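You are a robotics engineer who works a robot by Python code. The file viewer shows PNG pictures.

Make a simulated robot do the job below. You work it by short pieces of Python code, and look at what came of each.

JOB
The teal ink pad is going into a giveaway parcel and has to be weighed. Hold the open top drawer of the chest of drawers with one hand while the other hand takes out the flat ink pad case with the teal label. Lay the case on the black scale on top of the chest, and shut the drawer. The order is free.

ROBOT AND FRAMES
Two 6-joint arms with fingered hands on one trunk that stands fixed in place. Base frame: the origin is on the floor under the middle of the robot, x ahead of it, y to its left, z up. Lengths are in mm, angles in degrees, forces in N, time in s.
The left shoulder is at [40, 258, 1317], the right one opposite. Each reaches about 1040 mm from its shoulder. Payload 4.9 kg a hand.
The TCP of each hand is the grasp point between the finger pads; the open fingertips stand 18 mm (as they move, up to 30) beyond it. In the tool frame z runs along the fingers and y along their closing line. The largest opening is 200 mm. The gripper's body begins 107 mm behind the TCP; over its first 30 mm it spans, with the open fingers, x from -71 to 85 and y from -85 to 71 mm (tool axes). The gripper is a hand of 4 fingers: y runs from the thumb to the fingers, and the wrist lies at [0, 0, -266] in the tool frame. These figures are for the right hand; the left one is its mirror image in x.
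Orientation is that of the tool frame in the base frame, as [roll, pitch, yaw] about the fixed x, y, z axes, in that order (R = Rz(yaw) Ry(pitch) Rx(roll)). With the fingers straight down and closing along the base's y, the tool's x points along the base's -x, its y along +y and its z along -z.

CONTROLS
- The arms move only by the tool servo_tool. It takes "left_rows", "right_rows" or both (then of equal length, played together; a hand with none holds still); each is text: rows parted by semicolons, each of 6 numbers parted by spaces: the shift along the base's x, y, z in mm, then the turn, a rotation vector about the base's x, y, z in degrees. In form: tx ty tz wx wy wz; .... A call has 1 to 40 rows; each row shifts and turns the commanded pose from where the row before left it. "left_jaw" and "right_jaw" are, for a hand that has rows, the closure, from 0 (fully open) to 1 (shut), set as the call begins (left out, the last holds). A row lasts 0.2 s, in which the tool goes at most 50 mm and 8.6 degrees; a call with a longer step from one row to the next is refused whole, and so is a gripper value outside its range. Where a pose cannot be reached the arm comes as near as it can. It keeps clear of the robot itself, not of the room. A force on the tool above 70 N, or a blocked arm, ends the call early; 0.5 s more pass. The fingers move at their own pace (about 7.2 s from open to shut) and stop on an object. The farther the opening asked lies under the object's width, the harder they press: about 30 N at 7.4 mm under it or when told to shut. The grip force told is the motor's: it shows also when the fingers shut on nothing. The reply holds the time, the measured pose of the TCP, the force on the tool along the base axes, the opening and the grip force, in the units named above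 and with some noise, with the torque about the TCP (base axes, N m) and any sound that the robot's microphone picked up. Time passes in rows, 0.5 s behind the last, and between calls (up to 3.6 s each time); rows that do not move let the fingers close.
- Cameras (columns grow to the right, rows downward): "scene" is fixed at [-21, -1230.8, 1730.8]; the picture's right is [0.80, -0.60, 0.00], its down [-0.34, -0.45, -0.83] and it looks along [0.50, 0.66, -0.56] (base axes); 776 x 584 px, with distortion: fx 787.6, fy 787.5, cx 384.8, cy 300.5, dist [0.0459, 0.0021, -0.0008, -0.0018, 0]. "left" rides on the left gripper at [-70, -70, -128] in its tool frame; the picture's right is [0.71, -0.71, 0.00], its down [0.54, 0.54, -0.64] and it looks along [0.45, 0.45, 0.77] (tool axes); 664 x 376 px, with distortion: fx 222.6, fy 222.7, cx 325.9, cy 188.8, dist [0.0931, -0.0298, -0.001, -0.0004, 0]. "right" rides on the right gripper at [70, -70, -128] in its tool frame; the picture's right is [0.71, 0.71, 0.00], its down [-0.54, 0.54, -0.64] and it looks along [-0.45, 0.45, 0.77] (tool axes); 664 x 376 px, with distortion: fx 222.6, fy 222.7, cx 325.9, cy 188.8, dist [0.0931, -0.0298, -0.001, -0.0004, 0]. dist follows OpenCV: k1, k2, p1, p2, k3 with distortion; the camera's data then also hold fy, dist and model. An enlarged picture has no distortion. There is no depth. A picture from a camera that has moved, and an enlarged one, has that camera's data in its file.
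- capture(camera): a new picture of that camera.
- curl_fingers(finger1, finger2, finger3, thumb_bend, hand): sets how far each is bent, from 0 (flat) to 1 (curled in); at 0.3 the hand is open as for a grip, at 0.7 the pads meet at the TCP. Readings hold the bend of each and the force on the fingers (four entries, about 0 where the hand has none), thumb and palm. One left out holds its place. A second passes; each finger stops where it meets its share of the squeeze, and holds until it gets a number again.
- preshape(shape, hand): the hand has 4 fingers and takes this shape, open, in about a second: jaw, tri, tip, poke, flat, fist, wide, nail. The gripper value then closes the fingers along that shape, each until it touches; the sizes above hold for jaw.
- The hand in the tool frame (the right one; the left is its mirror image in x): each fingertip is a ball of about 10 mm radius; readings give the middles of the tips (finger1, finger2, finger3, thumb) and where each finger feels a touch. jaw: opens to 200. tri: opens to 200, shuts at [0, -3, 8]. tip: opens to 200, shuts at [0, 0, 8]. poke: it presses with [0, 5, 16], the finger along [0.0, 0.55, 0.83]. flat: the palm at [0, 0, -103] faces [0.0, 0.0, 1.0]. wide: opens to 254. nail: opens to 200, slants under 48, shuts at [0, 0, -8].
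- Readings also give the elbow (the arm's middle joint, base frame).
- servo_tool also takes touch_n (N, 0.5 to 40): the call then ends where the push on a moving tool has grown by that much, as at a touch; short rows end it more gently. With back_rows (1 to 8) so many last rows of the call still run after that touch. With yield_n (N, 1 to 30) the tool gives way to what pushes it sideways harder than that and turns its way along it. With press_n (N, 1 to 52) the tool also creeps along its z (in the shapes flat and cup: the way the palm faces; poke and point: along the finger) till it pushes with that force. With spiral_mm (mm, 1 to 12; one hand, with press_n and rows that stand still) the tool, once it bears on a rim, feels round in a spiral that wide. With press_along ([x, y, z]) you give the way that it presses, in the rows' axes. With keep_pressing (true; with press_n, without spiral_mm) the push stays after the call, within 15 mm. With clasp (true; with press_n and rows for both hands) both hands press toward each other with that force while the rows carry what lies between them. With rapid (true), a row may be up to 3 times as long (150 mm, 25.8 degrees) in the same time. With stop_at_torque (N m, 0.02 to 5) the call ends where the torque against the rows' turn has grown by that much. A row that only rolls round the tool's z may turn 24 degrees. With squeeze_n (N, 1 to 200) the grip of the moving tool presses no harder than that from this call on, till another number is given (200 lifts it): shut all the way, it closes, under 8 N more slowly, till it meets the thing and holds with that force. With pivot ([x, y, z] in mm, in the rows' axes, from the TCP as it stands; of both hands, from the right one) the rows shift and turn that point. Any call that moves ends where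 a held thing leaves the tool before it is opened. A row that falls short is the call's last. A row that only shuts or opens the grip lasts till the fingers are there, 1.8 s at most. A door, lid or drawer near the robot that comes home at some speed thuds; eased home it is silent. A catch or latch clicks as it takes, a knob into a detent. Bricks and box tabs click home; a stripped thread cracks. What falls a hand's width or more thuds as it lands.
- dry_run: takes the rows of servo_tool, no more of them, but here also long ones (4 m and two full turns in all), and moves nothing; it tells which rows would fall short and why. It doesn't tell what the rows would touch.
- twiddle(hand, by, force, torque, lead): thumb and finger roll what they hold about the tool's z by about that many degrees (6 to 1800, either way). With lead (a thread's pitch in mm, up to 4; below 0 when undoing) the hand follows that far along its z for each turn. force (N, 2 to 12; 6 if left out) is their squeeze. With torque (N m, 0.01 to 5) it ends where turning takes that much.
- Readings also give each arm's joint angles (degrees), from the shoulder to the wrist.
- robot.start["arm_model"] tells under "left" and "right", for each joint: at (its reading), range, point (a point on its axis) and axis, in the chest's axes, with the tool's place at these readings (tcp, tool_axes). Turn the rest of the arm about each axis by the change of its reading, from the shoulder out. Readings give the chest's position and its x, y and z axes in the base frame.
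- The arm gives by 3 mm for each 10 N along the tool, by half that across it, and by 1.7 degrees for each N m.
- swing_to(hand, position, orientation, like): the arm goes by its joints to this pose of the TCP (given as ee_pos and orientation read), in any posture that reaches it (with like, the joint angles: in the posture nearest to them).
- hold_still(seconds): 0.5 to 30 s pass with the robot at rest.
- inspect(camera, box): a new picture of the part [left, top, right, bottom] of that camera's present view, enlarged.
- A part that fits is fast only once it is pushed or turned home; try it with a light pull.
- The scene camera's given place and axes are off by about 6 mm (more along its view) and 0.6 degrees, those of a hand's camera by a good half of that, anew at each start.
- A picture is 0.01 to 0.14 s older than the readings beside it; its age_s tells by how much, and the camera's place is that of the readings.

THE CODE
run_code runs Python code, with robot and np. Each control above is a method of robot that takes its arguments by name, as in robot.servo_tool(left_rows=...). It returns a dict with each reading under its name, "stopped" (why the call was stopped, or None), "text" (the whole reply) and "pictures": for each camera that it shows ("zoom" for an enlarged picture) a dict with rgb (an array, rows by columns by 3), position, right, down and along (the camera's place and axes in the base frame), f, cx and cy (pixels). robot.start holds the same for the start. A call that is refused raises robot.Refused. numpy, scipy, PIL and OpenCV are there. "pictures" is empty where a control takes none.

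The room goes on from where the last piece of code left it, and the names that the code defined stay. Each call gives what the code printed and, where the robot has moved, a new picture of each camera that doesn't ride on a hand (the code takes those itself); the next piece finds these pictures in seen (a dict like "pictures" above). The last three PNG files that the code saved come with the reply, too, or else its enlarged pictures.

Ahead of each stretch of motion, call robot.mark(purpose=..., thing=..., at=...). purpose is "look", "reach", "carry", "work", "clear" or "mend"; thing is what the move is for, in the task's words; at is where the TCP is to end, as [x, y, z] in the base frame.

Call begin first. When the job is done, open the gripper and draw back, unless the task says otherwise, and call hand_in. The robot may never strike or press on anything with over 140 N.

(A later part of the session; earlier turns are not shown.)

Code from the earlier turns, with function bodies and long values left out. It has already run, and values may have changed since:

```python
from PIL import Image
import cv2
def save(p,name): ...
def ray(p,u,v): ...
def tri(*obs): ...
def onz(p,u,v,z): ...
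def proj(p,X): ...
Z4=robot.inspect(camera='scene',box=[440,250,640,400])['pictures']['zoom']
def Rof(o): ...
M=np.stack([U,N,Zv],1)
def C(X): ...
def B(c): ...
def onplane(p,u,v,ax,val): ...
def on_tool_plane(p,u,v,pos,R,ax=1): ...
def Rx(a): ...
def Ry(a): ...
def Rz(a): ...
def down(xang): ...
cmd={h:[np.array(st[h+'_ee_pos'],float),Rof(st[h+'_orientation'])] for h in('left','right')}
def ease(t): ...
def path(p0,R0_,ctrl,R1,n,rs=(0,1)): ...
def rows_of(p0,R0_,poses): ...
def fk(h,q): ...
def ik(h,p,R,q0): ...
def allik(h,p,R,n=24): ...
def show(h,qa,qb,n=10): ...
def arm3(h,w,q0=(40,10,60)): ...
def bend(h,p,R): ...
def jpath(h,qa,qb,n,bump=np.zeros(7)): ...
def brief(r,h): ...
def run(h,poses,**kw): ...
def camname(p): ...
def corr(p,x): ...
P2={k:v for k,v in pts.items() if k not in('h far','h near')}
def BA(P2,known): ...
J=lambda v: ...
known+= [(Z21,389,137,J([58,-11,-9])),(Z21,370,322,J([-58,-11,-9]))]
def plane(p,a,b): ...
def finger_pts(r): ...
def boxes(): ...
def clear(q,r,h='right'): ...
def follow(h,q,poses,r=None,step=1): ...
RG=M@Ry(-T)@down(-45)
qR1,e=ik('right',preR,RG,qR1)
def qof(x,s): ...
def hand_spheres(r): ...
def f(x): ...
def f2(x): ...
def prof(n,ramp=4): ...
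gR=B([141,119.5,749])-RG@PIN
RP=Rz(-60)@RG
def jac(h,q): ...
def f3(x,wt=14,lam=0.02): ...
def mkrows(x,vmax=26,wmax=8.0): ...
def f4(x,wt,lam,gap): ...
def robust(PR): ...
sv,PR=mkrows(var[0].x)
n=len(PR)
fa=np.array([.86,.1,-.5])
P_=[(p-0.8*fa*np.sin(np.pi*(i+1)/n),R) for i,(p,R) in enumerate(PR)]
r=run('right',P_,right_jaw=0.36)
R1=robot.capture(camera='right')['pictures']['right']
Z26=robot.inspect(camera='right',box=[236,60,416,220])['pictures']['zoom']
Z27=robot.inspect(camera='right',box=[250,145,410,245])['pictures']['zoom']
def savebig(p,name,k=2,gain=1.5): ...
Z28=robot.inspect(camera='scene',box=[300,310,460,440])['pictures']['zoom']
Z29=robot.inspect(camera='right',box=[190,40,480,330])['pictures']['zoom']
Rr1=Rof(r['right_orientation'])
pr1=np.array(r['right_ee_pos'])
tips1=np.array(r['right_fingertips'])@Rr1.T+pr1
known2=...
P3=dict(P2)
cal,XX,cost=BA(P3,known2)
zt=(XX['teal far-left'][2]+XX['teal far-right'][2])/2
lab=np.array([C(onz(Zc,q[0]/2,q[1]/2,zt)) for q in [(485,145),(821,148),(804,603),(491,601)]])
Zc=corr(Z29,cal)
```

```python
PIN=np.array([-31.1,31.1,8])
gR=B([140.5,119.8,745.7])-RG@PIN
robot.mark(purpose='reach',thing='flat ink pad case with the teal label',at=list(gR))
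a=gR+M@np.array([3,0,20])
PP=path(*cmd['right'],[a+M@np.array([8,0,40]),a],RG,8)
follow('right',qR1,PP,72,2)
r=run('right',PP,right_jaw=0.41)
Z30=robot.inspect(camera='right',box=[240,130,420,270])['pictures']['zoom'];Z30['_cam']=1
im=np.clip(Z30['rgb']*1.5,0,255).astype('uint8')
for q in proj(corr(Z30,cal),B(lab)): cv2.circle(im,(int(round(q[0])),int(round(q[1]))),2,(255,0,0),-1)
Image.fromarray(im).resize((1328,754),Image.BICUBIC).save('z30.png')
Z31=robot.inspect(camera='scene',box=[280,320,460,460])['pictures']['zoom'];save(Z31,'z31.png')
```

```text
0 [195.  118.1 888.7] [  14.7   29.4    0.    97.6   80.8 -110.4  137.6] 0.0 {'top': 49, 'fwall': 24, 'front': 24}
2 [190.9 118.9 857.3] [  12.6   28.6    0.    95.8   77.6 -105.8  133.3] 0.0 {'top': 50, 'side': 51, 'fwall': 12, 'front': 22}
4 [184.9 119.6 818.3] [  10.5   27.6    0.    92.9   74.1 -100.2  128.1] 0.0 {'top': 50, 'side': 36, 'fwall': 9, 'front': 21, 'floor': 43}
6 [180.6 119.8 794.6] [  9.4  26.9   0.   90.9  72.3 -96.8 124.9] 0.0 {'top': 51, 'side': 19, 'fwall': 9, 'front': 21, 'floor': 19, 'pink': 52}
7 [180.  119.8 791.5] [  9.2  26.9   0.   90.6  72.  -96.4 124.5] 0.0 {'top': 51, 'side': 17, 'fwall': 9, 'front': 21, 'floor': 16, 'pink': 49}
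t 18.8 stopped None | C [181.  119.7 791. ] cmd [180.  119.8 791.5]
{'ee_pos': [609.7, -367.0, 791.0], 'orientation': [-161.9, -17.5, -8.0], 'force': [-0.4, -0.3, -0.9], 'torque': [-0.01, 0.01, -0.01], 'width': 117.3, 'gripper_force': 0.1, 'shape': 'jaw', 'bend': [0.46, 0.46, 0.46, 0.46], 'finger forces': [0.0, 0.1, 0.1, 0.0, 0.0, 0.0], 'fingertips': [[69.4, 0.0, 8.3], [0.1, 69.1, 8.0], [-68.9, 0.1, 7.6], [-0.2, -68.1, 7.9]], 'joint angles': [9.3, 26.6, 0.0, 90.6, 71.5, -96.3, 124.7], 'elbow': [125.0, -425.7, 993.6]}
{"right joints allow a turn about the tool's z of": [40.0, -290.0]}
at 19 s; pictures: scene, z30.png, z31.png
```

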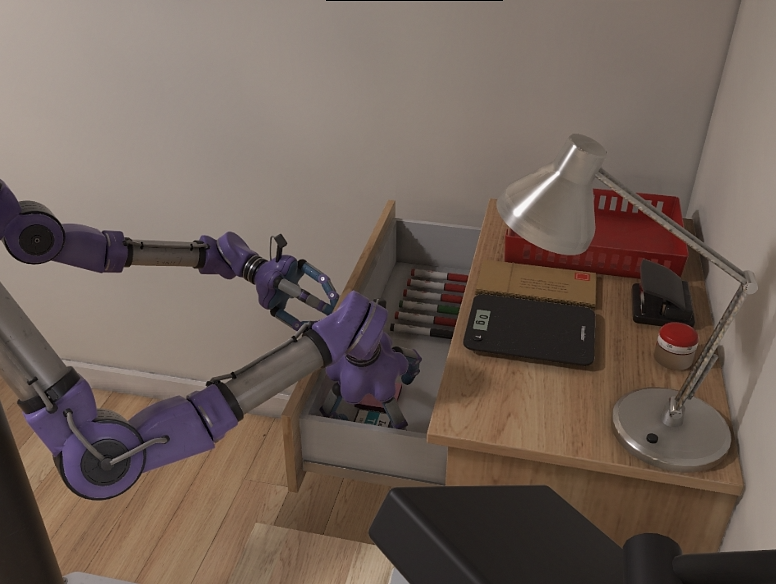

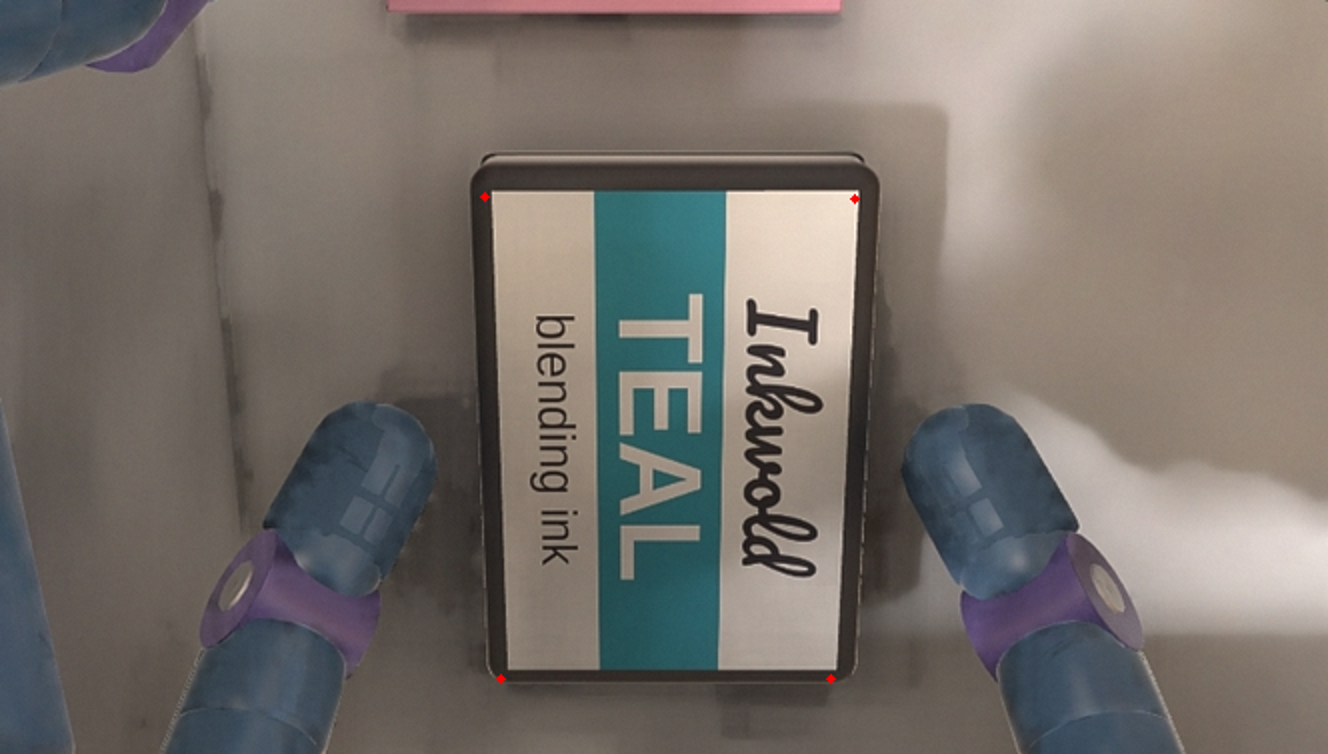

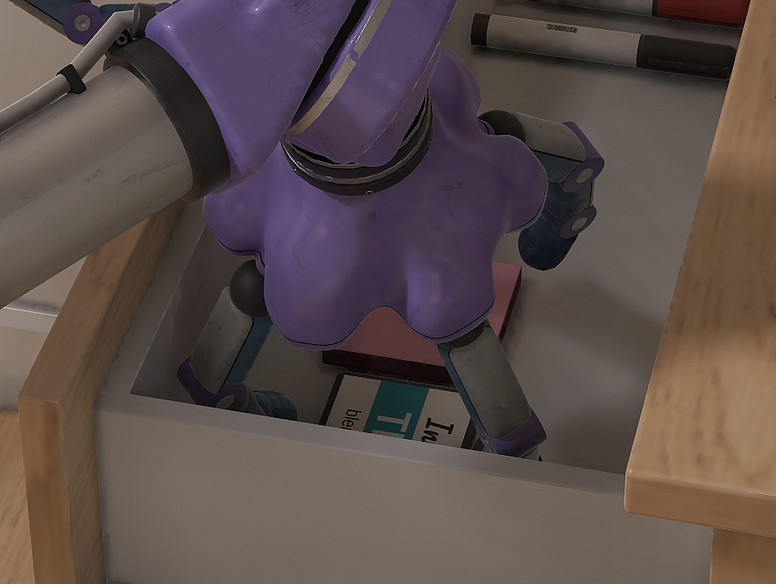

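```python
gR=cmd['right'][0]+M@np.array([-2.5,-0.8,-20])
robot.mark(purpose='reach',thing='flat ink pad case with the teal label',at=list(gR))
r=run('right',path(*cmd['right'],[gR],RG,6),touch_n=4,squeeze_n=10)
if not r['stopped']:
    r=robot.curl_fingers(finger2=0.56,finger3=0.56,hand='right');brief(r,'right')
Z32=robot.inspect(camera='right',box=[240,130,420,270])['pictures']['zoom'];Z32['_cam']=1;savebig(Z32,'z32.png')
```

```text
t 20.3 stopped None | C [178.2 119.6 770.1] cmd [177.5 119.  771.5]
{'ee_pos': [607.6, -368.8, 770.1], 'orientation': [-161.9, -17.5, -7.9], 'force': [-0.1, 0.1, -0.2], 'torque': [-0.01, 0.03, -0.03], 'width': 117.3, 'gripper_force': 0.0, 'shape': 'jaw', 'bend': [0.46, 0.46, 0.46, 0.46], 'finger forces': [0.0, 0.0, 0.0, 0.1, 0.0, 0.0], 'fingertips': [[69.4, 0.0, 8.3], [0.1, 69.1, 8.0], [-68.9, 0.1, 7.6], [-0.2, -68.1, 7.9]], 'joint angles': [8.7, 26.0, 0.0, 88.5, 70.0, -93.6, 121.9], 'elbow': [121.5, -420.6, 991.3]}
{"right joints allow a turn about the tool's z of": [50.0, -290.0]}
t 21.6 stopped None | C [178.2 119.5 770.1] cmd [177.5 119.  771.5]
{'ee_pos': [607.7, -368.9, 770.1], 'orientation': [-161.9, -17.5, -7.9], 'force': [-0.6, -0.1, -0.1], 'mean force': [-0.02, 0.07, -0.04], 'torque': [-0.03, -0.01, -0.01], 'width': 81.8, 'gripper_force': 1.9, 'shape': 'fingers', 'bend': [0.46, 0.5, 0.5, 0.46], 'finger forces': [0.0, 1.9, 1.9, 0.1, 0.0, 0.0], 'fingertips': [[69.4, 0.0, 8.3], [0.5, 58.0, 9.2], [-59.2, -0.8, 8.4], [-0.2, -68.1, 7.9]], 'touch': [None, [-4.9, 52.5, 8.8], [-53.0, 4.1, 8.7], None], 'joint angles': [8.7, 26.0, 0.0, 88.5, 70.0, -93.5, 121.9], 'elbow': [122.4, -424.2, 989.8]}
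{}
at 22 s; pictures: scene, z32.png
```

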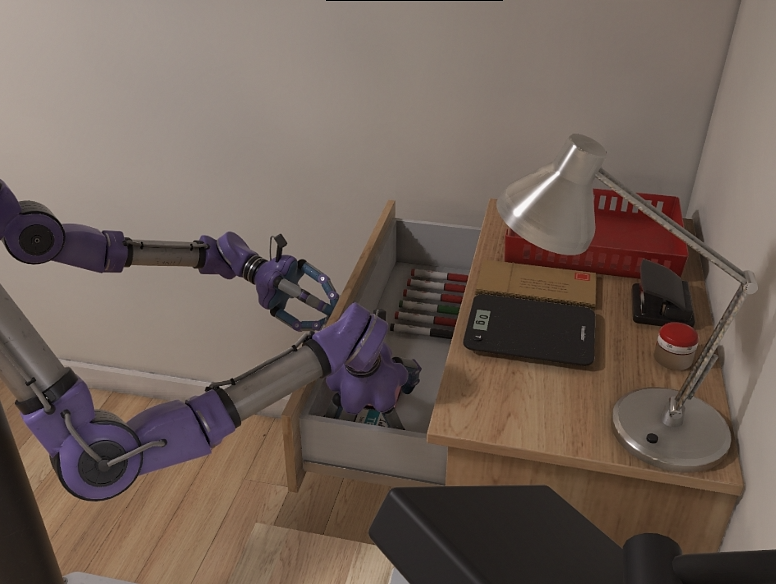

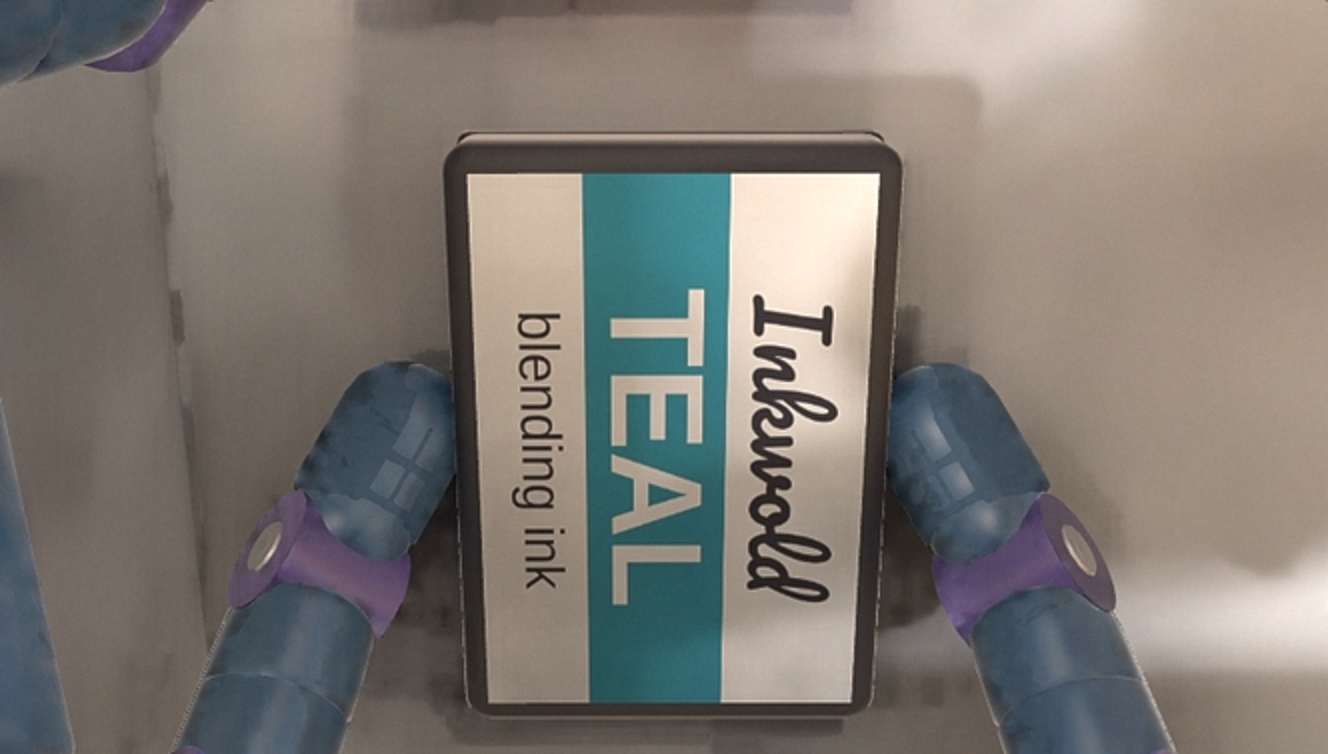

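```python
c=robot.capture(camera='right');print(c['text'])
if 'right_finger forces' not in c:
    r=robot.hold_still(seconds=0.5);print(r['text'])
```

```text
taken
clock: 22.1
left_ee_pos: [697.2, -94.5, 789.4]
left_orientation: [-106.7, 43.8, -168.9]
left_force: [3.4, -4.2, -0.2]
left_mean force: [3.79, -4.44, 0.04]
left_torque: [-0.08, 0.03, -0.11]
left_width: 17.0
left_gripper_force: 14.3
left_shape: jaw
left_bend: [0.7, 0.67, 0.67, 0.67]
left_finger forces: [14.9, 14.1, 14.3, 0.1, 14.0, 0.0]
left_fingertips: [[-10.4, 0.1, 7.6], [1.5, 18.7, 6.6], [18.8, 3.9, 5.9], [-0.2, -13.2, 6.2]]
left_touch: [[-4.7, 2.9, 3.6], [-1.7, 14.9, 3.3], [14.2, -2.0, 5.7], [3.6, -8.6, 6.2]]
left_joint angles: [26.2, -9.5, 0.0, 45.0, -120.6, 68.3, -168.1]
left_elbow: [231.2, 196.7, 999.4]
right_ee_pos: [607.7, -368.8, 770.1]
right_orientation: [-161.9, -17.5, -7.9]
right_force: [0.1, 0.4, 0.6]
right_mean force: [0.07, -0.1, -0.07]
right_torque: [0.01, -0.03, -0.01]
right_width: 81.8
right_gripper_force: 1.4
right_shape: fingers
right_bend: [0.46, 0.5, 0.5, 0.46]
right_finger forces: [0.0, 2.0, 2.0, 0.0, 0.0, 0.0]
right_fingertips: [[69.4, 0.0, 8.3], [1.6, 58.9, 9.6], [-59.2, -0.8, 8.4], [-0.2, -68.1, 7.9]]
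right_touch: [-, [-5.5, 53.5, 9.6], [-53.1, 4.9, 8.1], -]
right_joint angles: [8.7, 26.0, 0.0, 88.6, 70.0, -93.5, 121.9]
right_elbow: [122.4, -424.2, 989.8]
chest position: [-0.8, 0.4, 1317.1]
chest axes: [[1.0, 0.0, -0.0002], [0.0, 1.0, 0.0002], [0.0002, -0.0002, 1.0]]
at 22 s; pictures: scene
```

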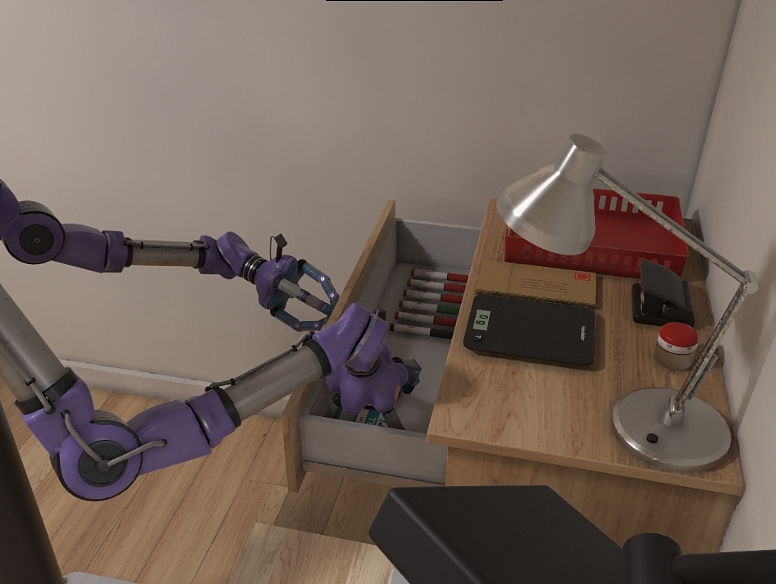

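```python
plR=B([286,-120,929])-RP@PIN
robot.mark(purpose='carry',thing='flat ink pad case with the teal label',at=list(plR))
a=cmd['right'][0]+M@np.array([3,0,28])
r=run('right',path(*cmd['right'],[a],RG,5),squeeze_n=22)
Z33=robot.inspect(camera='right',box=[240,130,420,270])['pictures']['zoom'];Z33['_cam']=1;savebig(Z33,'z33.png')
```

```text
t 23.6 stopped None | C [181.8 119.3 798.7] cmd [180.5 119.  799.5]
{'ee_pos': [610.6, -366.8, 798.7], 'orientation': [-161.9, -17.5, -7.9], 'force': [-0.3, -0.1, -0.7], 'torque': [-0.03, -0.01, -0.03], 'width': 81.8, 'gripper_force': 2.3, 'shape': 'fingers', 'bend': [0.46, 0.5, 0.5, 0.46], 'finger forces': [0.1, 1.9, 2.0, 0.0, 0.0, 0.0], 'fingertips': [[69.4, 0.0, 8.3], [1.6, 58.9, 9.6], [-59.2, -0.8, 8.4], [-0.2, -68.1, 7.9]], 'touch': [None, [-5.0, 53.0, 8.8], [-52.7, 5.1, 8.8], None], 'joint angles': [9.5, 27.1, 0.0, 91.4, 72.3, -97.3, 125.6], 'elbow': [124.7, -428.7, 993.7]}
{"right joints allow a turn about the tool's z of": [40.0, -290.0]}
at 24 s; pictures: scene, z33.png
```

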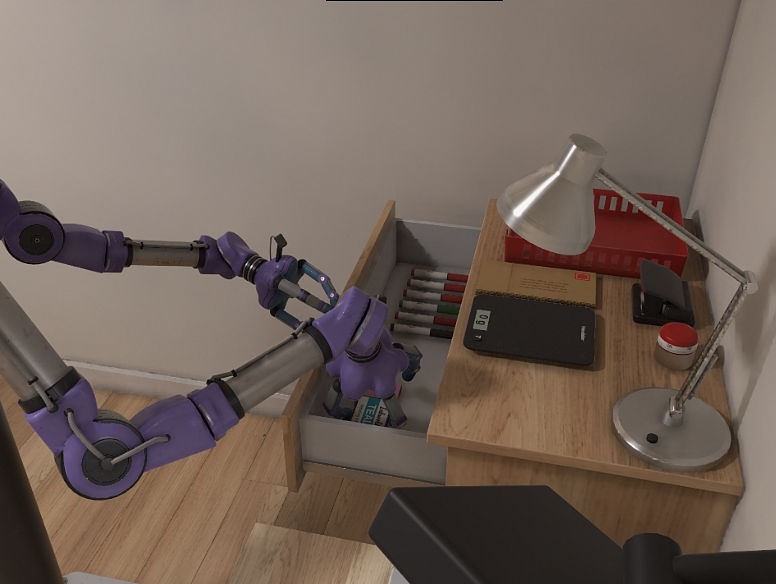

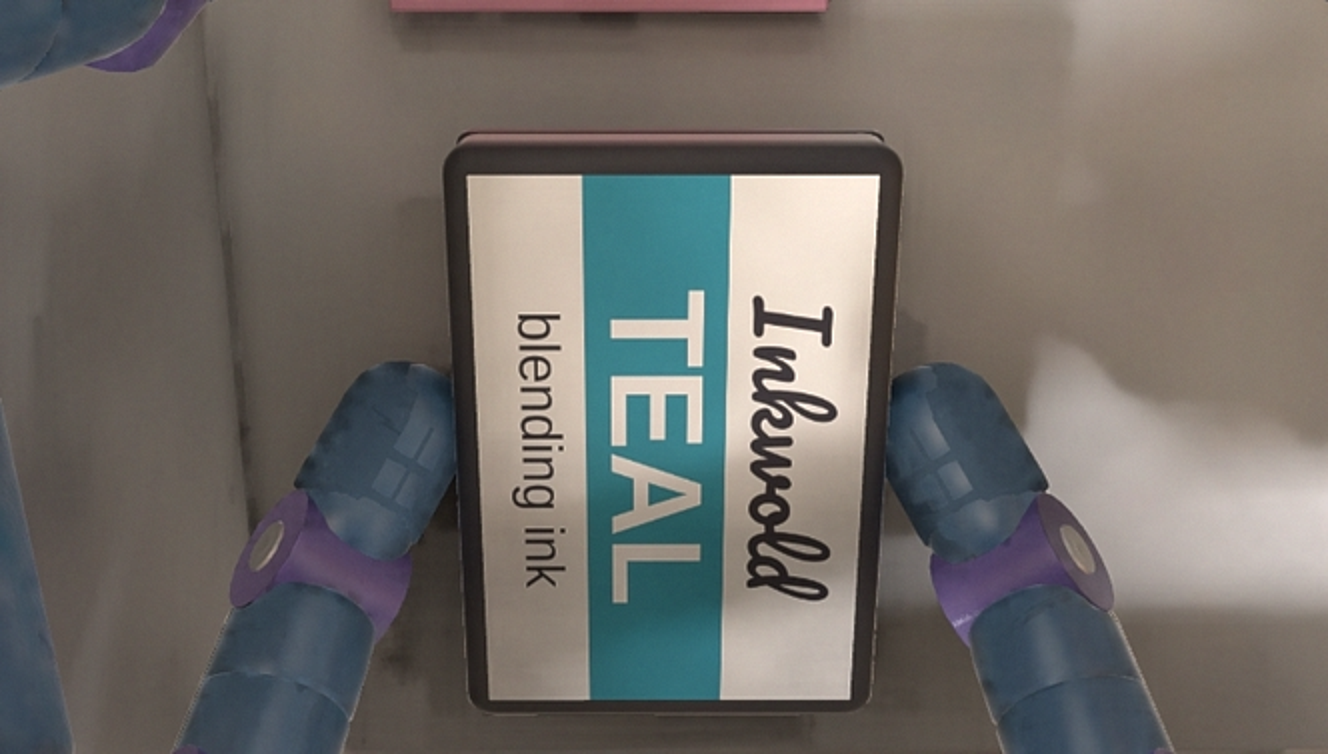

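```python
caseT=(B([[142+a,119+b,732+c] for a in(-48,48) for b in(-34,34) for c in(0,20)])-np.array([607.7,-368.8,770.1]))@RG
RP=Rz(-61)@RG
plR=B([288,-122,915+10])-RP@caseT.mean(0);print(C(plR))
hov=plR+[0,0,12]
PC=path(*cmd['right'],[B([185,119,1010]),B([240,125,1040]),B([325,-20,1015]),hov+M@np.array([2,12,35]),hov],RP,30,(0.33,0.92))
q=np.array(r['right_joint angles'])
for i,(p,R) in enumerate(PC):
    q,e=ik('right',p,R,q);X=C(caseT@R.T+p)
    cc={k:round(np.linalg.norm(X-np.clip(X,lo,hi),axis=1).min()) for k,(lo,hi) in boxes().items()}
    print(i,C(p),q,round(e,1),{k:round(v) for k,v in clear(q,62).items() if v<50},'case',{k:v for k,v in cc.items() if v<35})
t,a,b=rows_of(*cmd['right'],PC+[(plR-[0,0,6],RP)]);print(a,b,robot.dry_run(right_rows=t)['text'])
```

```text
[ 306.1 -153.4  953.1]
0 [180.5 119.  802.4] [  9.6  27.4   0.   91.6  73.1 -97.8 125.9] 0.0 {'side': 25, 'fwall': 11, 'front': 23, 'floor': 30} case {'floor': 27, 'pink': 23}
1 [180.8 119.  810.8] [  9.8  27.8   0.   92.4  73.9 -98.9 127.1] 0.0 {'side': 32, 'fwall': 11, 'front': 23, 'floor': 38} case {'pink': 30}
2 [181.3 119.  824.2] [  10.2   28.5    0.    93.7   75.2 -100.6  128.9] 0.0 {'side': 34, 'fwall': 11, 'front': 23} case {}
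3 [182.4 119.  841.8] [  10.9   29.3    0.    95.3   76.9 -103.   131.2] 0.0 {'side': 39, 'fwall': 14, 'front': 23} case {}
4 [184.2 118.8 862.3] [  12.    30.1    0.    96.8   79.  -105.8  134. ] 0.0 {'side': 50, 'fwall': 16, 'front': 24} case {}
5 [187.  118.3 884.6] [  13.4   30.7    0.    98.2   81.3 -109.   137. ] 0.0 {'fwall': 26, 'front': 28} case {}
6 [191.1 117.1 907.5] [  15.4   31.     0.    99.1   83.6 -112.5  140.1] 0.0 {'fwall': 43, 'front': 34} case {}
7 [196.7 114.7 929.7] [  17.7   30.9    0.    99.5   85.7 -116.2  142.9] 0.0 {'front': 49} case {}
8 [203.9 110.6 950.2] [  20.5   30.4    0.    99.1   87.4 -119.9  145.4] 0.0 {} case {}
9 [212.7 104.3 968.2] [  23.6   29.4    0.    97.8   88.6 -123.3  147.2] 0.0 {} case {}
10 [222.8  95.2 983.2] [  26.8   28.1    0.    95.9   88.8 -125.9  148.7] 0.0 {} case {}
11 [233.9  83.  995. ] [  30.    26.6    0.    93.3   87.6 -127.4  149.9] 0.0 {} case {}
12 [ 245.7   67.6 1003.4] [  33.1   25.1    0.    90.    85.1 -127.5  150.6] 0.0 {} case {}
13 [ 257.5   49.2 1008.8] [  36.1   23.7    0.    86.2   81.3 -126.3  150.9] 0.0 {} case {}
14 [ 268.8   28.2 1011.4] [  39.2   22.4    0.    81.9   76.6 -124.   151. ] 0.0 {} case {}
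15 [ 279.1    5.5 1011.7] [  42.1   21.2    0.    77.1   71.3 -120.7  151.1] 0.0 {} case {}
16 [ 288.   -18.2 1010.3] [  45.1   20.2    0.    71.9   65.7 -116.7  151.4] 0.0 {} case {}
17 [ 295.1  -41.7 1007.4] [  48.1   19.3    0.    66.5   60.  -112.4  152. ] 0.0 {'lamp': 44} case {}
18 [ 300.5  -64.2 1003.6] [  51.    18.5    0.    60.8   54.4 -107.9  153.1] 0.0 {'lamp': 40} case {}
19 [304.2 -84.8 999.2] [  53.9   17.8    0.    55.2   49.1 -103.4  154.7] 0.0 {'scale': 48, 'lamp': 38} case {}
20 [ 306.4 -102.7  994.4] [ 56.7  17.2   0.   49.6  44.1 -99.1 156.5] 0.0 {'scale': 44, 'lamp': 37} case {}
21 [ 307.4 -117.7  989.6] [ 59.4  16.7   0.   44.1  39.6 -95.1 158.6] 0.0 {'scale': 39, 'lamp': 38} case {}
22 [ 307.7 -129.6  984.8] [ 61.9  16.2   0.   39.   35.5 -91.5 160.8] 0.0 {'top': 49, 'scale': 34, 'lamp': 40} case {'scale': 32}
23 [ 307.5 -138.5  980.2] [ 64.2  15.8   0.   34.2  32.  -88.2 162.7] 0.0 {'top': 44, 'scale': 29, 'lamp': 43} case {'scale': 27}
24 [ 307.1 -144.8  976. ] [ 66.2  15.5   0.   29.9  29.1 -85.4 164.3] 0.0 {'top': 40, 'scale': 25, 'lamp': 45} case {'scale': 23}
25 [ 306.7 -148.9  972.3] [ 67.8  15.3   0.   26.4  26.9 -83.  165.3] 0.0 {'top': 37, 'scale': 22, 'lamp': 47} case {'top': 34, 'scale': 19}
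26 [ 306.4 -151.3  969.3] [ 69.1  15.1   0.   23.7  25.4 -81.2 165.7] 0.0 {'top': 33, 'scale': 18, 'lamp': 48} case {'top': 31, 'scale': 16}
27 [ 306.2 -152.7  967. ] [ 69.8  15.1   0.   22.   24.7 -80.  165.3] 0.0 {'top': 31, 'scale': 16, 'lamp': 48} case {'top': 29, 'scale': 14}
28 [ 306.1 -153.3  965.6] [ 70.2  15.1   0.   21.   24.4 -79.3 165. ] 0.0 {'top': 30, 'scale': 15, 'lamp': 47} case {'top': 27, 'scale': 12}
29 [ 306.1 -153.4  965.1] [ 70.3  15.1   0.   20.8  24.3 -79.1 164.9] 0.0 {'top': 29, 'scale': 14, 'lamp': 47} case {'top': 27, 'scale': 12}
25.304313311652255 5.401054224402533 every row is in reach
right fingertips at the last pose, as now bent (base frame): [[908.0, -557.0, 960.0], [835.0, -522.0, 921.0], [865.0, -443.0, 921.0], [942.0, -467.0, 960.0]]
at 24 s; pictures: scene
```

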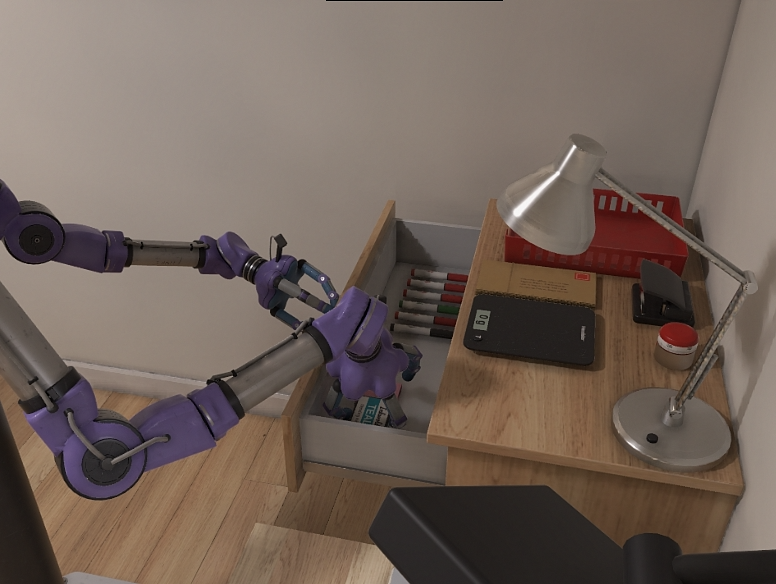

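```python
Z34=robot.inspect(camera='scene',box=[200,110,640,440])['pictures']['zoom'];Zc=corr(Z34,cal)
im=Z34['rgb'].copy();p,R,P=fk('right',r['right_joint angles'])
for X,rad in [(P[5],60),((P[5]+P[3])/2,58),(B([92,-134,1230]),72),(B([92,-170,1315]),45)]:
    q=proj(Zc,X)[0];cv2.circle(im,(int(q[0]),int(q[1])),int(rad*Zc['f']/((X-Zc['position'])@Zc['along'])),(255,255,0),1)
Image.fromarray(im).save('z34.png')
```

```text
at 24 s; pictures: z34.png
```

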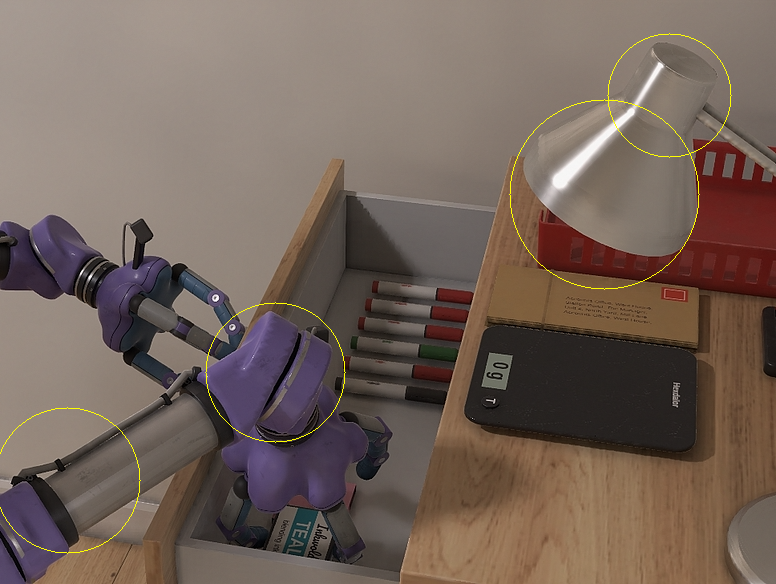

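```python
robot.mark(purpose='carry',thing='flat ink pad case with the teal label, onto the black scale',at=list(plR))
r=run('right',PC)
print({k:v for k,v in r.items() if k.startswith('left_f')})
Z35=robot.inspect(camera='right',box=[240,130,420,270])['pictures']['zoom'];Z35['_cam']=1;savebig(Z35,'z35.png')
Z36=robot.inspect(camera='scene',box=[440,250,640,400])['pictures']['zoom']; save(Z36,'z36.png')
R2=robot.capture(camera='right')['pictures']['right']; save(R2,'r2.png');R2['_cam']=1
```

```text
t 30.1 stopped None | C [ 307.7 -152.4  963.5] cmd [ 306.1 -153.4  965.1]
{'ee_pos': [881.7, -494.0, 963.5], 'orientation': [-161.8, -17.4, -68.8], 'force': [-0.2, -0.5, 0.7], 'torque': [0.02, 0.0, -0.02], 'width': 81.9, 'gripper_force': 2.5, 'shape': 'fingers', 'bend': [0.46, 0.5, 0.5, 0.46], 'finger forces': [0.0, 2.0, 2.0, 0.0, 0.0, 0.1], 'fingertips': [[69.4, 0.0, 8.3], [1.6, 58.9, 9.6], [-59.2, -0.8, 8.4], [-0.2, -68.1, 7.9]], 'touch': [None, [-4.3, 52.6, 8.6], [-52.8, 5.4, 10.0], None], 'joint angles': [70.2, 15.0, 0.0, 20.9, 24.3, -79.0, 165.0], 'elbow': [388.6, -354.0, 1226.4]}
{"right joints allow a turn about the tool's z of": [0.0, -330.0]}
{'left_force': [3.0, -4.2, 0.3], 'left_finger forces': [14.6, 13.9, 14.0, 0.1, 13.7, 0.0], 'left_fingertips': [[-10.4, 0.1, 7.6], [1.5, 18.7, 6.6], [19.1, 2.0, 5.6], [-0.2, -13.2, 6.2]]}
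at 30 s; pictures: scene, z35.png, z36.png, r2.png
```

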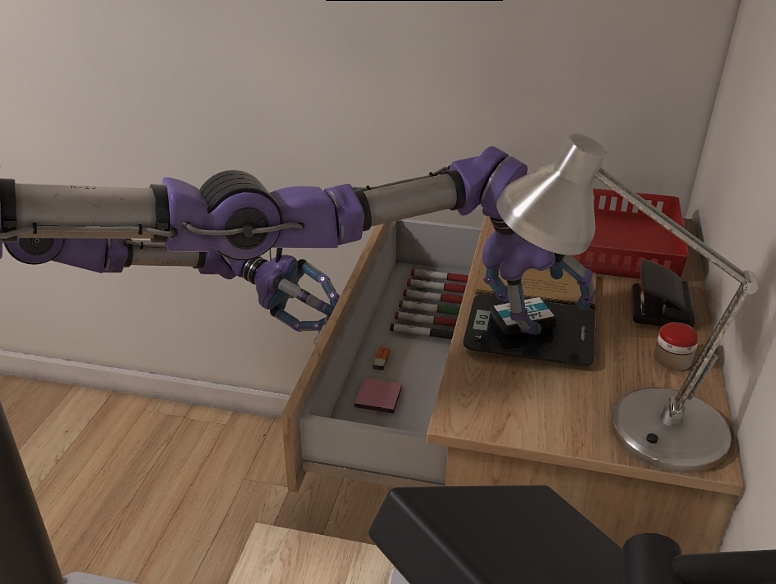

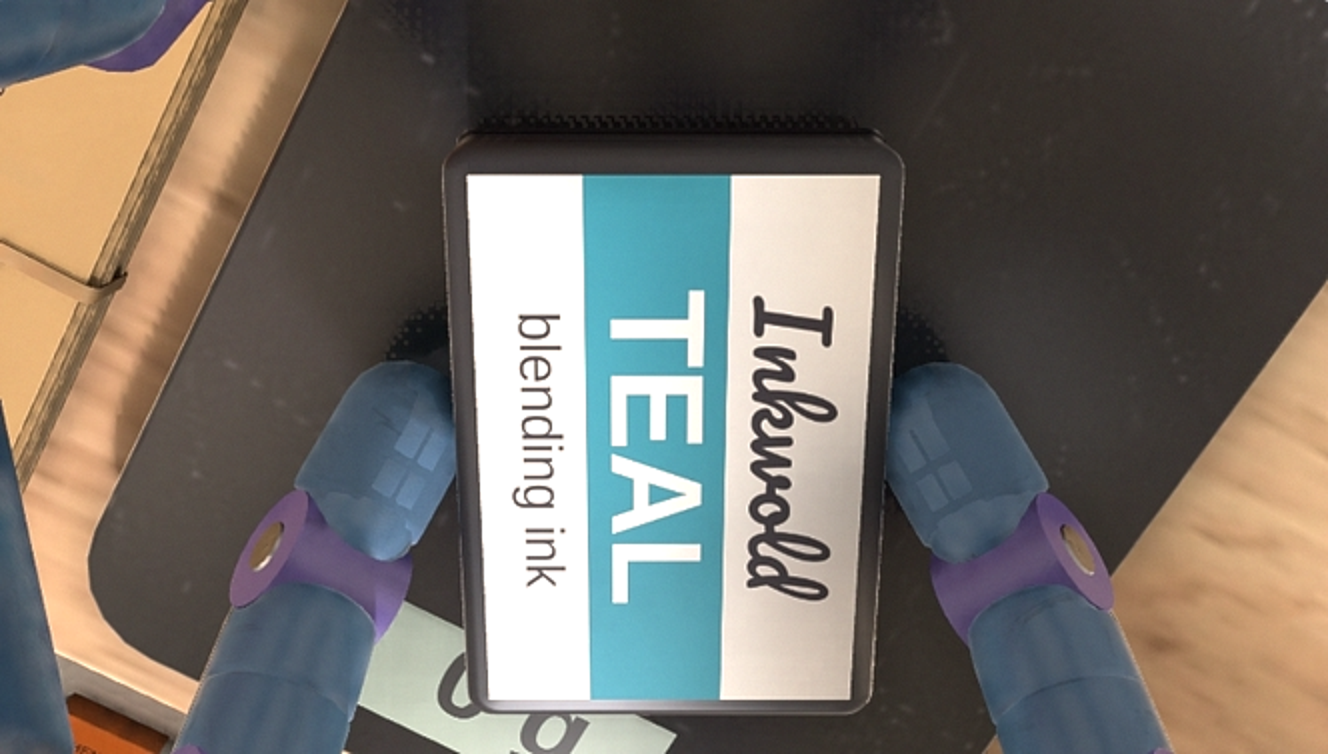

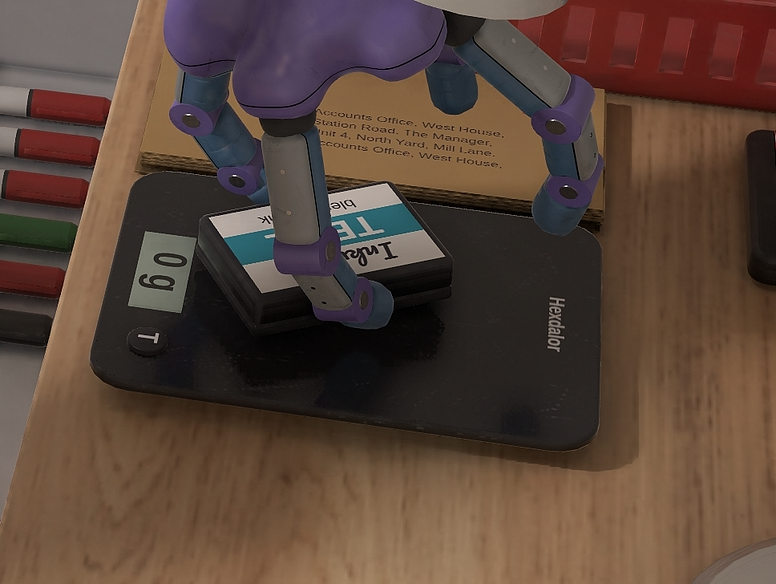

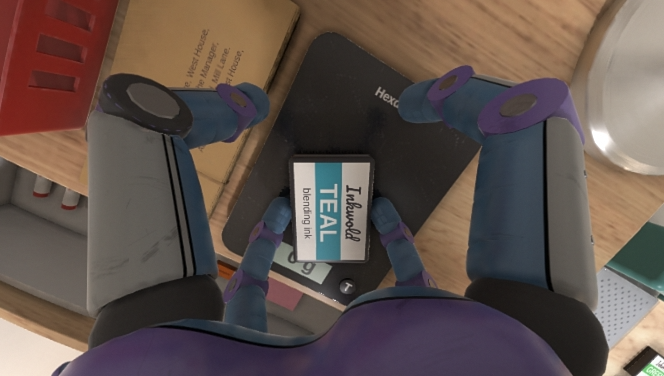

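```python
X,e=tri((corr(Z35,cal),337.5,366.5),(corr(Z4,cal),182,313));print(C(X),e)
X2,e=tri((corr(R2,cal),347,287),(corr(Z4,cal),148,338));print(C(X2),e)
dz=np.clip(963.5-38.3-X[2],7,15)+2.0;print(dz)
a=cmd['right'][0]+M@np.array([-1,-3,-dz])
robot.mark(purpose='carry',thing='flat ink pad case with the teal label, onto the black scale',at=list(a))
r=run('right',path(*cmd['right'],[a+[0,0,3],a],RP,8),touch_n=2.0)
Z37=robot.inspect(camera='right',box=[240,130,420,270])['pictures']['zoom'];savebig(Z37,'z37.png')
Z38=robot.inspect(camera='scene',box=[460,280,600,380])['pictures']['zoom']; save(Z38,'z38.png')
```

```text
[256.6 -63.4 916.5] [0.4, 0.4]
[231.9 -51.2 918.6] [0.5, 0.5]
10.664257941523715
t 31.8 stopped stopped in row 6 (right hand): the force on the tool changed by as much as was asked; the commanded pose now lies on the row's line, as far along as the tool got | C [ 306.3 -154.3  958.3] cmd [ 306.3 -154.3  958.3]
{'ee_pos': [881.8, -496.3, 958.3], 'orientation': [-161.7, -17.3, -68.8], 'force': [0.4, -0.3, 0.3], 'torque': [-0.02, 0.03, 0.01], 'width': 81.9, 'gripper_force': 2.5, 'shape': 'fingers', 'bend': [0.46, 0.5, 0.5, 0.46], 'finger forces': [0.1, 2.2, 2.2, 0.0, 0.0, 0.0], 'fingertips': [[69.4, 0.0, 8.3], [1.1, 58.3, 8.0], [-58.0, -1.4, 9.3], [-0.2, -68.1, 7.9]], 'touch': [None, [-4.5, 53.5, 9.5], [-52.6, 5.4, 8.5], None], 'joint angles': [73.2, 15.0, 0.0, 14.5, 22.2, -74.7, 163.1], 'elbow': [395.1, -354.7, 1246.3]}
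{"right joints allow a turn about the tool's z of": [10.0, -330.0]}
at 32 s; pictures: scene, z37.png, z38.png
```

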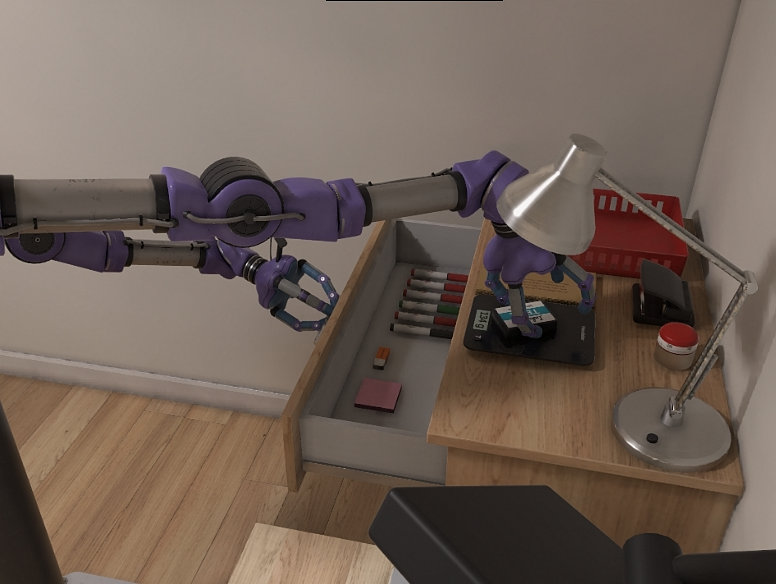

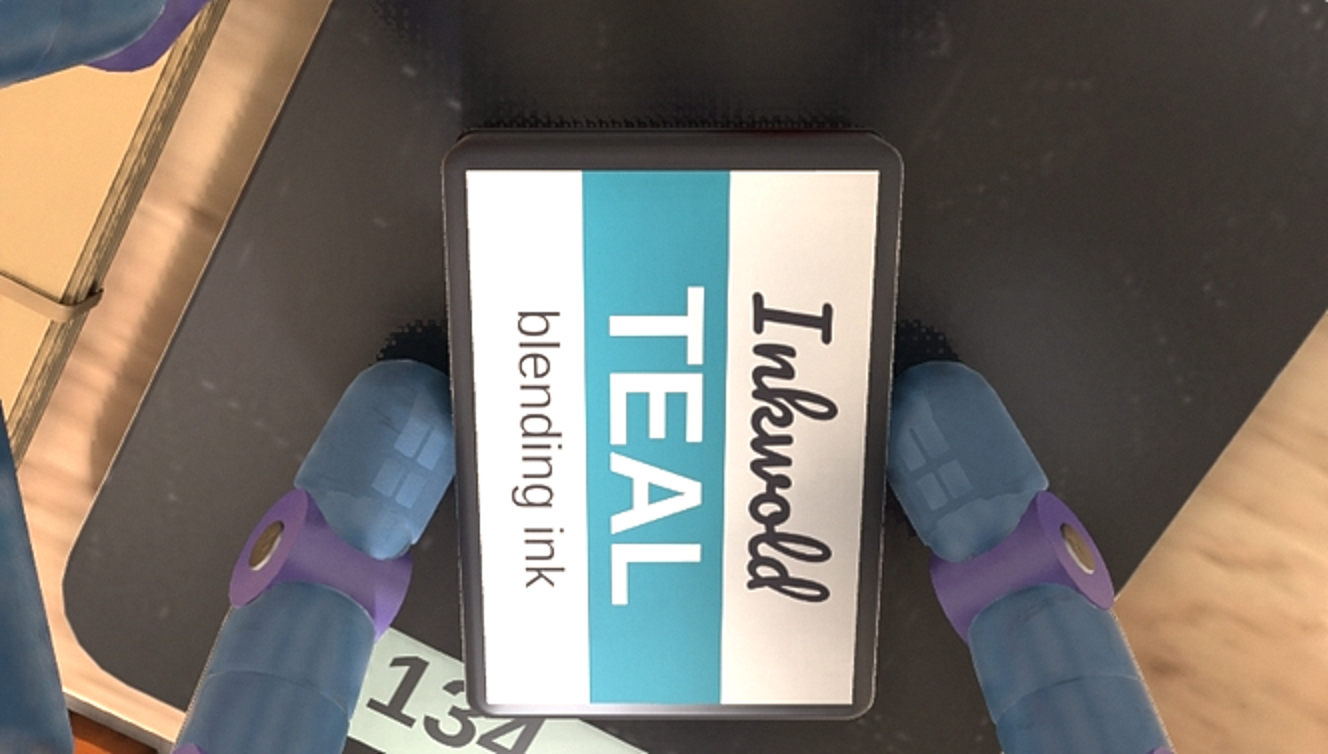

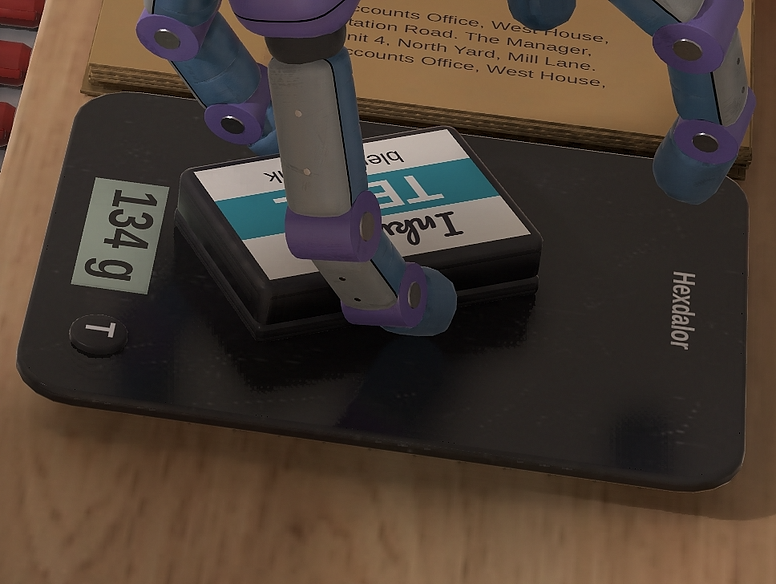

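```python
robot.mark(purpose='clear',thing='flat ink pad case with the teal label',at=list(cmd['right'][0]+M@np.array([-10,20,60])))
r=robot.curl_fingers(finger2=0.46,finger3=0.46,hand='right');brief(r,'right')
Z39=robot.inspect(camera='scene',box=[460,280,600,380])['pictures']['zoom']; save(Z39,'z39.png')
qP=np.array(r['right_joint angles'])
for uu,hd,tl in [(150,-61,55),(200,-61,55),(250,-61,55),(200,-50,55),(250,-50,55),(150,-50,60),(200,-45,65),(110,-61,60)]:
    Rq=M@Rz(hd)@Ry(-tl)@down(-45);o=[]
    for nn in (285,20):
        p=B([uu,nn,810]);q,e=ik('right',p,Rq,[10,0,0,90,20,-50,160])
        tx=robot.dry_run(right_rows=rows_of(*cmd['right'],[(B([uu,100,1020]),Rq),(B([uu,nn,960]),Rq),(p,Rq)])[0])['text'].split('\n')[0]
        print(uu,hd,tl,nn,q,round(e,1),tx[:130])
```

```text
t 33.1 stopped None | C [ 305.9 -154.2  958.6] cmd [ 306.3 -154.3  958.3]
{'ee_pos': [881.4, -496.5, 958.6], 'orientation': [-161.7, -17.2, -68.8], 'force': [-0.2, 1.1, 1.1], 'mean force': [0.3, 0.16, 1.78], 'torque': [0.02, 0.07, -0.04], 'width': 81.9, 'gripper_force': 0.4, 'shape': 'fingers', 'bend': [0.46, 0.47, 0.47, 0.46], 'finger forces': [0.1, 0.5, 0.5, 0.0, 0.0, 0.1], 'fingertips': [[69.4, 0.0, 8.3], [-1.3, 68.3, 7.9], [-67.6, 1.5, 7.2], [-0.2, -68.1, 7.9]], 'touch': [None, [-6.7, 69.3, 18.7], [-69.0, 7.0, 19.7], None], 'joint angles': [73.2, 15.0, 0.0, 14.4, 22.3, -74.8, 163.1], 'elbow': [395.1, -354.7, 1246.3]}
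{}
150 -61 55 285 [-31.9 -23.    0.  121.8 -22.6 -39.3 161.5] 0.8 right hand would fall short: row 1, 2, 3 (row 1: joint 6 at its end (1 is at the shoulder); short by 268.0 mm and 27.0 degrees; no
150 -61 55 20 [ -2.4  24.    0.   94.6  16.  -47.6 172. ] 41.4 right hand would fall short: row 1, 2, 3 (row 1: joint 6 at its end (1 is at the shoulder); short by 268.0 mm and 27.0 degrees; an
200 -61 55 285 [-25.3 -23.    0.  116.6 -22.5 -41.1 162.1] 16.8 right hand would fall short: row 1, 2, 3 (row 1: joint 6 at its end (1 is at the shoulder); short by 247.0 mm and 26.0 degrees; no
200 -61 55 20 [  2.7  16.7   0.   91.8  10.  -50.2 172. ] 30.0 right hand would fall short: row 1, 2, 3 (row 1: joint 6 at its end (1 is at the shoulder); short by 247.0 mm and 26.0 degrees; an
250 -61 55 285 [-18.7 -23.    0.  110.6 -23.2 -42.5 163.7] 31.1 right hand would fall short: row 1, 2, 3 (row 1: joint 6 at its end (1 is at the shoulder); short by 233.0 mm and 26.0 degrees; no
250 -61 55 20 [  8.2  10.6   0.   87.1   4.3 -50.9 172. ] 23.0 right hand would fall short: row 1, 2, 3 (row 1: joint 6 at its end (1 is at the shoulder); short by 233.0 mm and 26.0 degrees; an
200 -50 55 285 [-27.  -19.1   0.  119.2  -7.3 -41.6 147.2] 0.0 right hand would fall short: row 1, 2, 3 (row 1: joint 6 at its end (1 is at the shoulder); short by 233.0 mm and 26.0 degrees; no
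200 -50 55 20 [  0.3  20.7   0.   93.5  18.5 -46.5 164.7] 0.0 right hand would fall short: row 1, 2 (row 1: joint 6 at its end (1 is at the shoulder); short by 233.0 mm and 26.0 degrees; anoth
250 -50 55 285 [-21.  -23.    0.  113.8 -11.1 -41.8 146.8] 4.1 right hand would fall short: row 1, 2, 3 (row 1: joint 6 at its end (1 is at the shoulder); short by 214.0 mm and 25.0 degrees; no
250 -50 55 20 [  6.5  14.3   0.   88.2  14.6 -47.4 162.1] 0.0 right hand would fall short: row 1, 2 (row 1: joint 6 at its end (1 is at the shoulder); short by 214.0 mm and 25.0 degrees; anoth
150 -50 60 285 [-34.6 -11.4   0.  121.9  -9.  -31.3 151.7] 0.0 right hand would fall short: row 1, 2, 3 (row 1: joint 6 at its end (1 is at the shoulder); short by 252.0 mm and 30.0 degrees; no
150 -50 60 20 [ -8.   27.5   0.   96.9  13.7 -35.7 170.6] 0.0 right hand would fall short: row 1, 2, 3 (row 1: joint 6 at its end (1 is at the shoulder); short by 252.0 mm and 30.0 degrees; an
200 -45 65 285 [-30.2 -13.    0.  116.1  -3.4 -23.6 139. ] 0.0 right hand would fall short: row 1, 2, 3 (row 1: joint 6 at its end (1 is at the shoulder); short by 214.0 mm and 32.0 degrees; no
200 -45 65 20 [ -3.4  22.3   0.   90.9  16.6 -26.6 155.5] 0.0 right hand would fall short: row 1, 2 (row 1: joint 6 at its end (1 is at the shoulder); short by 214.0 mm and 32.0 degrees; anoth
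110 -61 60 285 [-38.1 -17.4   0.  123.2 -29.  -30.4 169.5] 0.0 right hand would fall short: row 1, 2, 3 (row 1: joint 6 at its end (1 is at the shoulder); short by 289.0 mm and 31.0 degrees; no
110 -61 60 20 [ -7.7  30.    0.   94.7  15.9 -37.1 172. ] 57.5 right hand would fall short: row 1, 2, 3 (row 1: joint 6 at its end (1 is at the shoulder); short by 289.0 mm and 31.0 degrees; an
at 33 s; pictures: scene, z39.png
```

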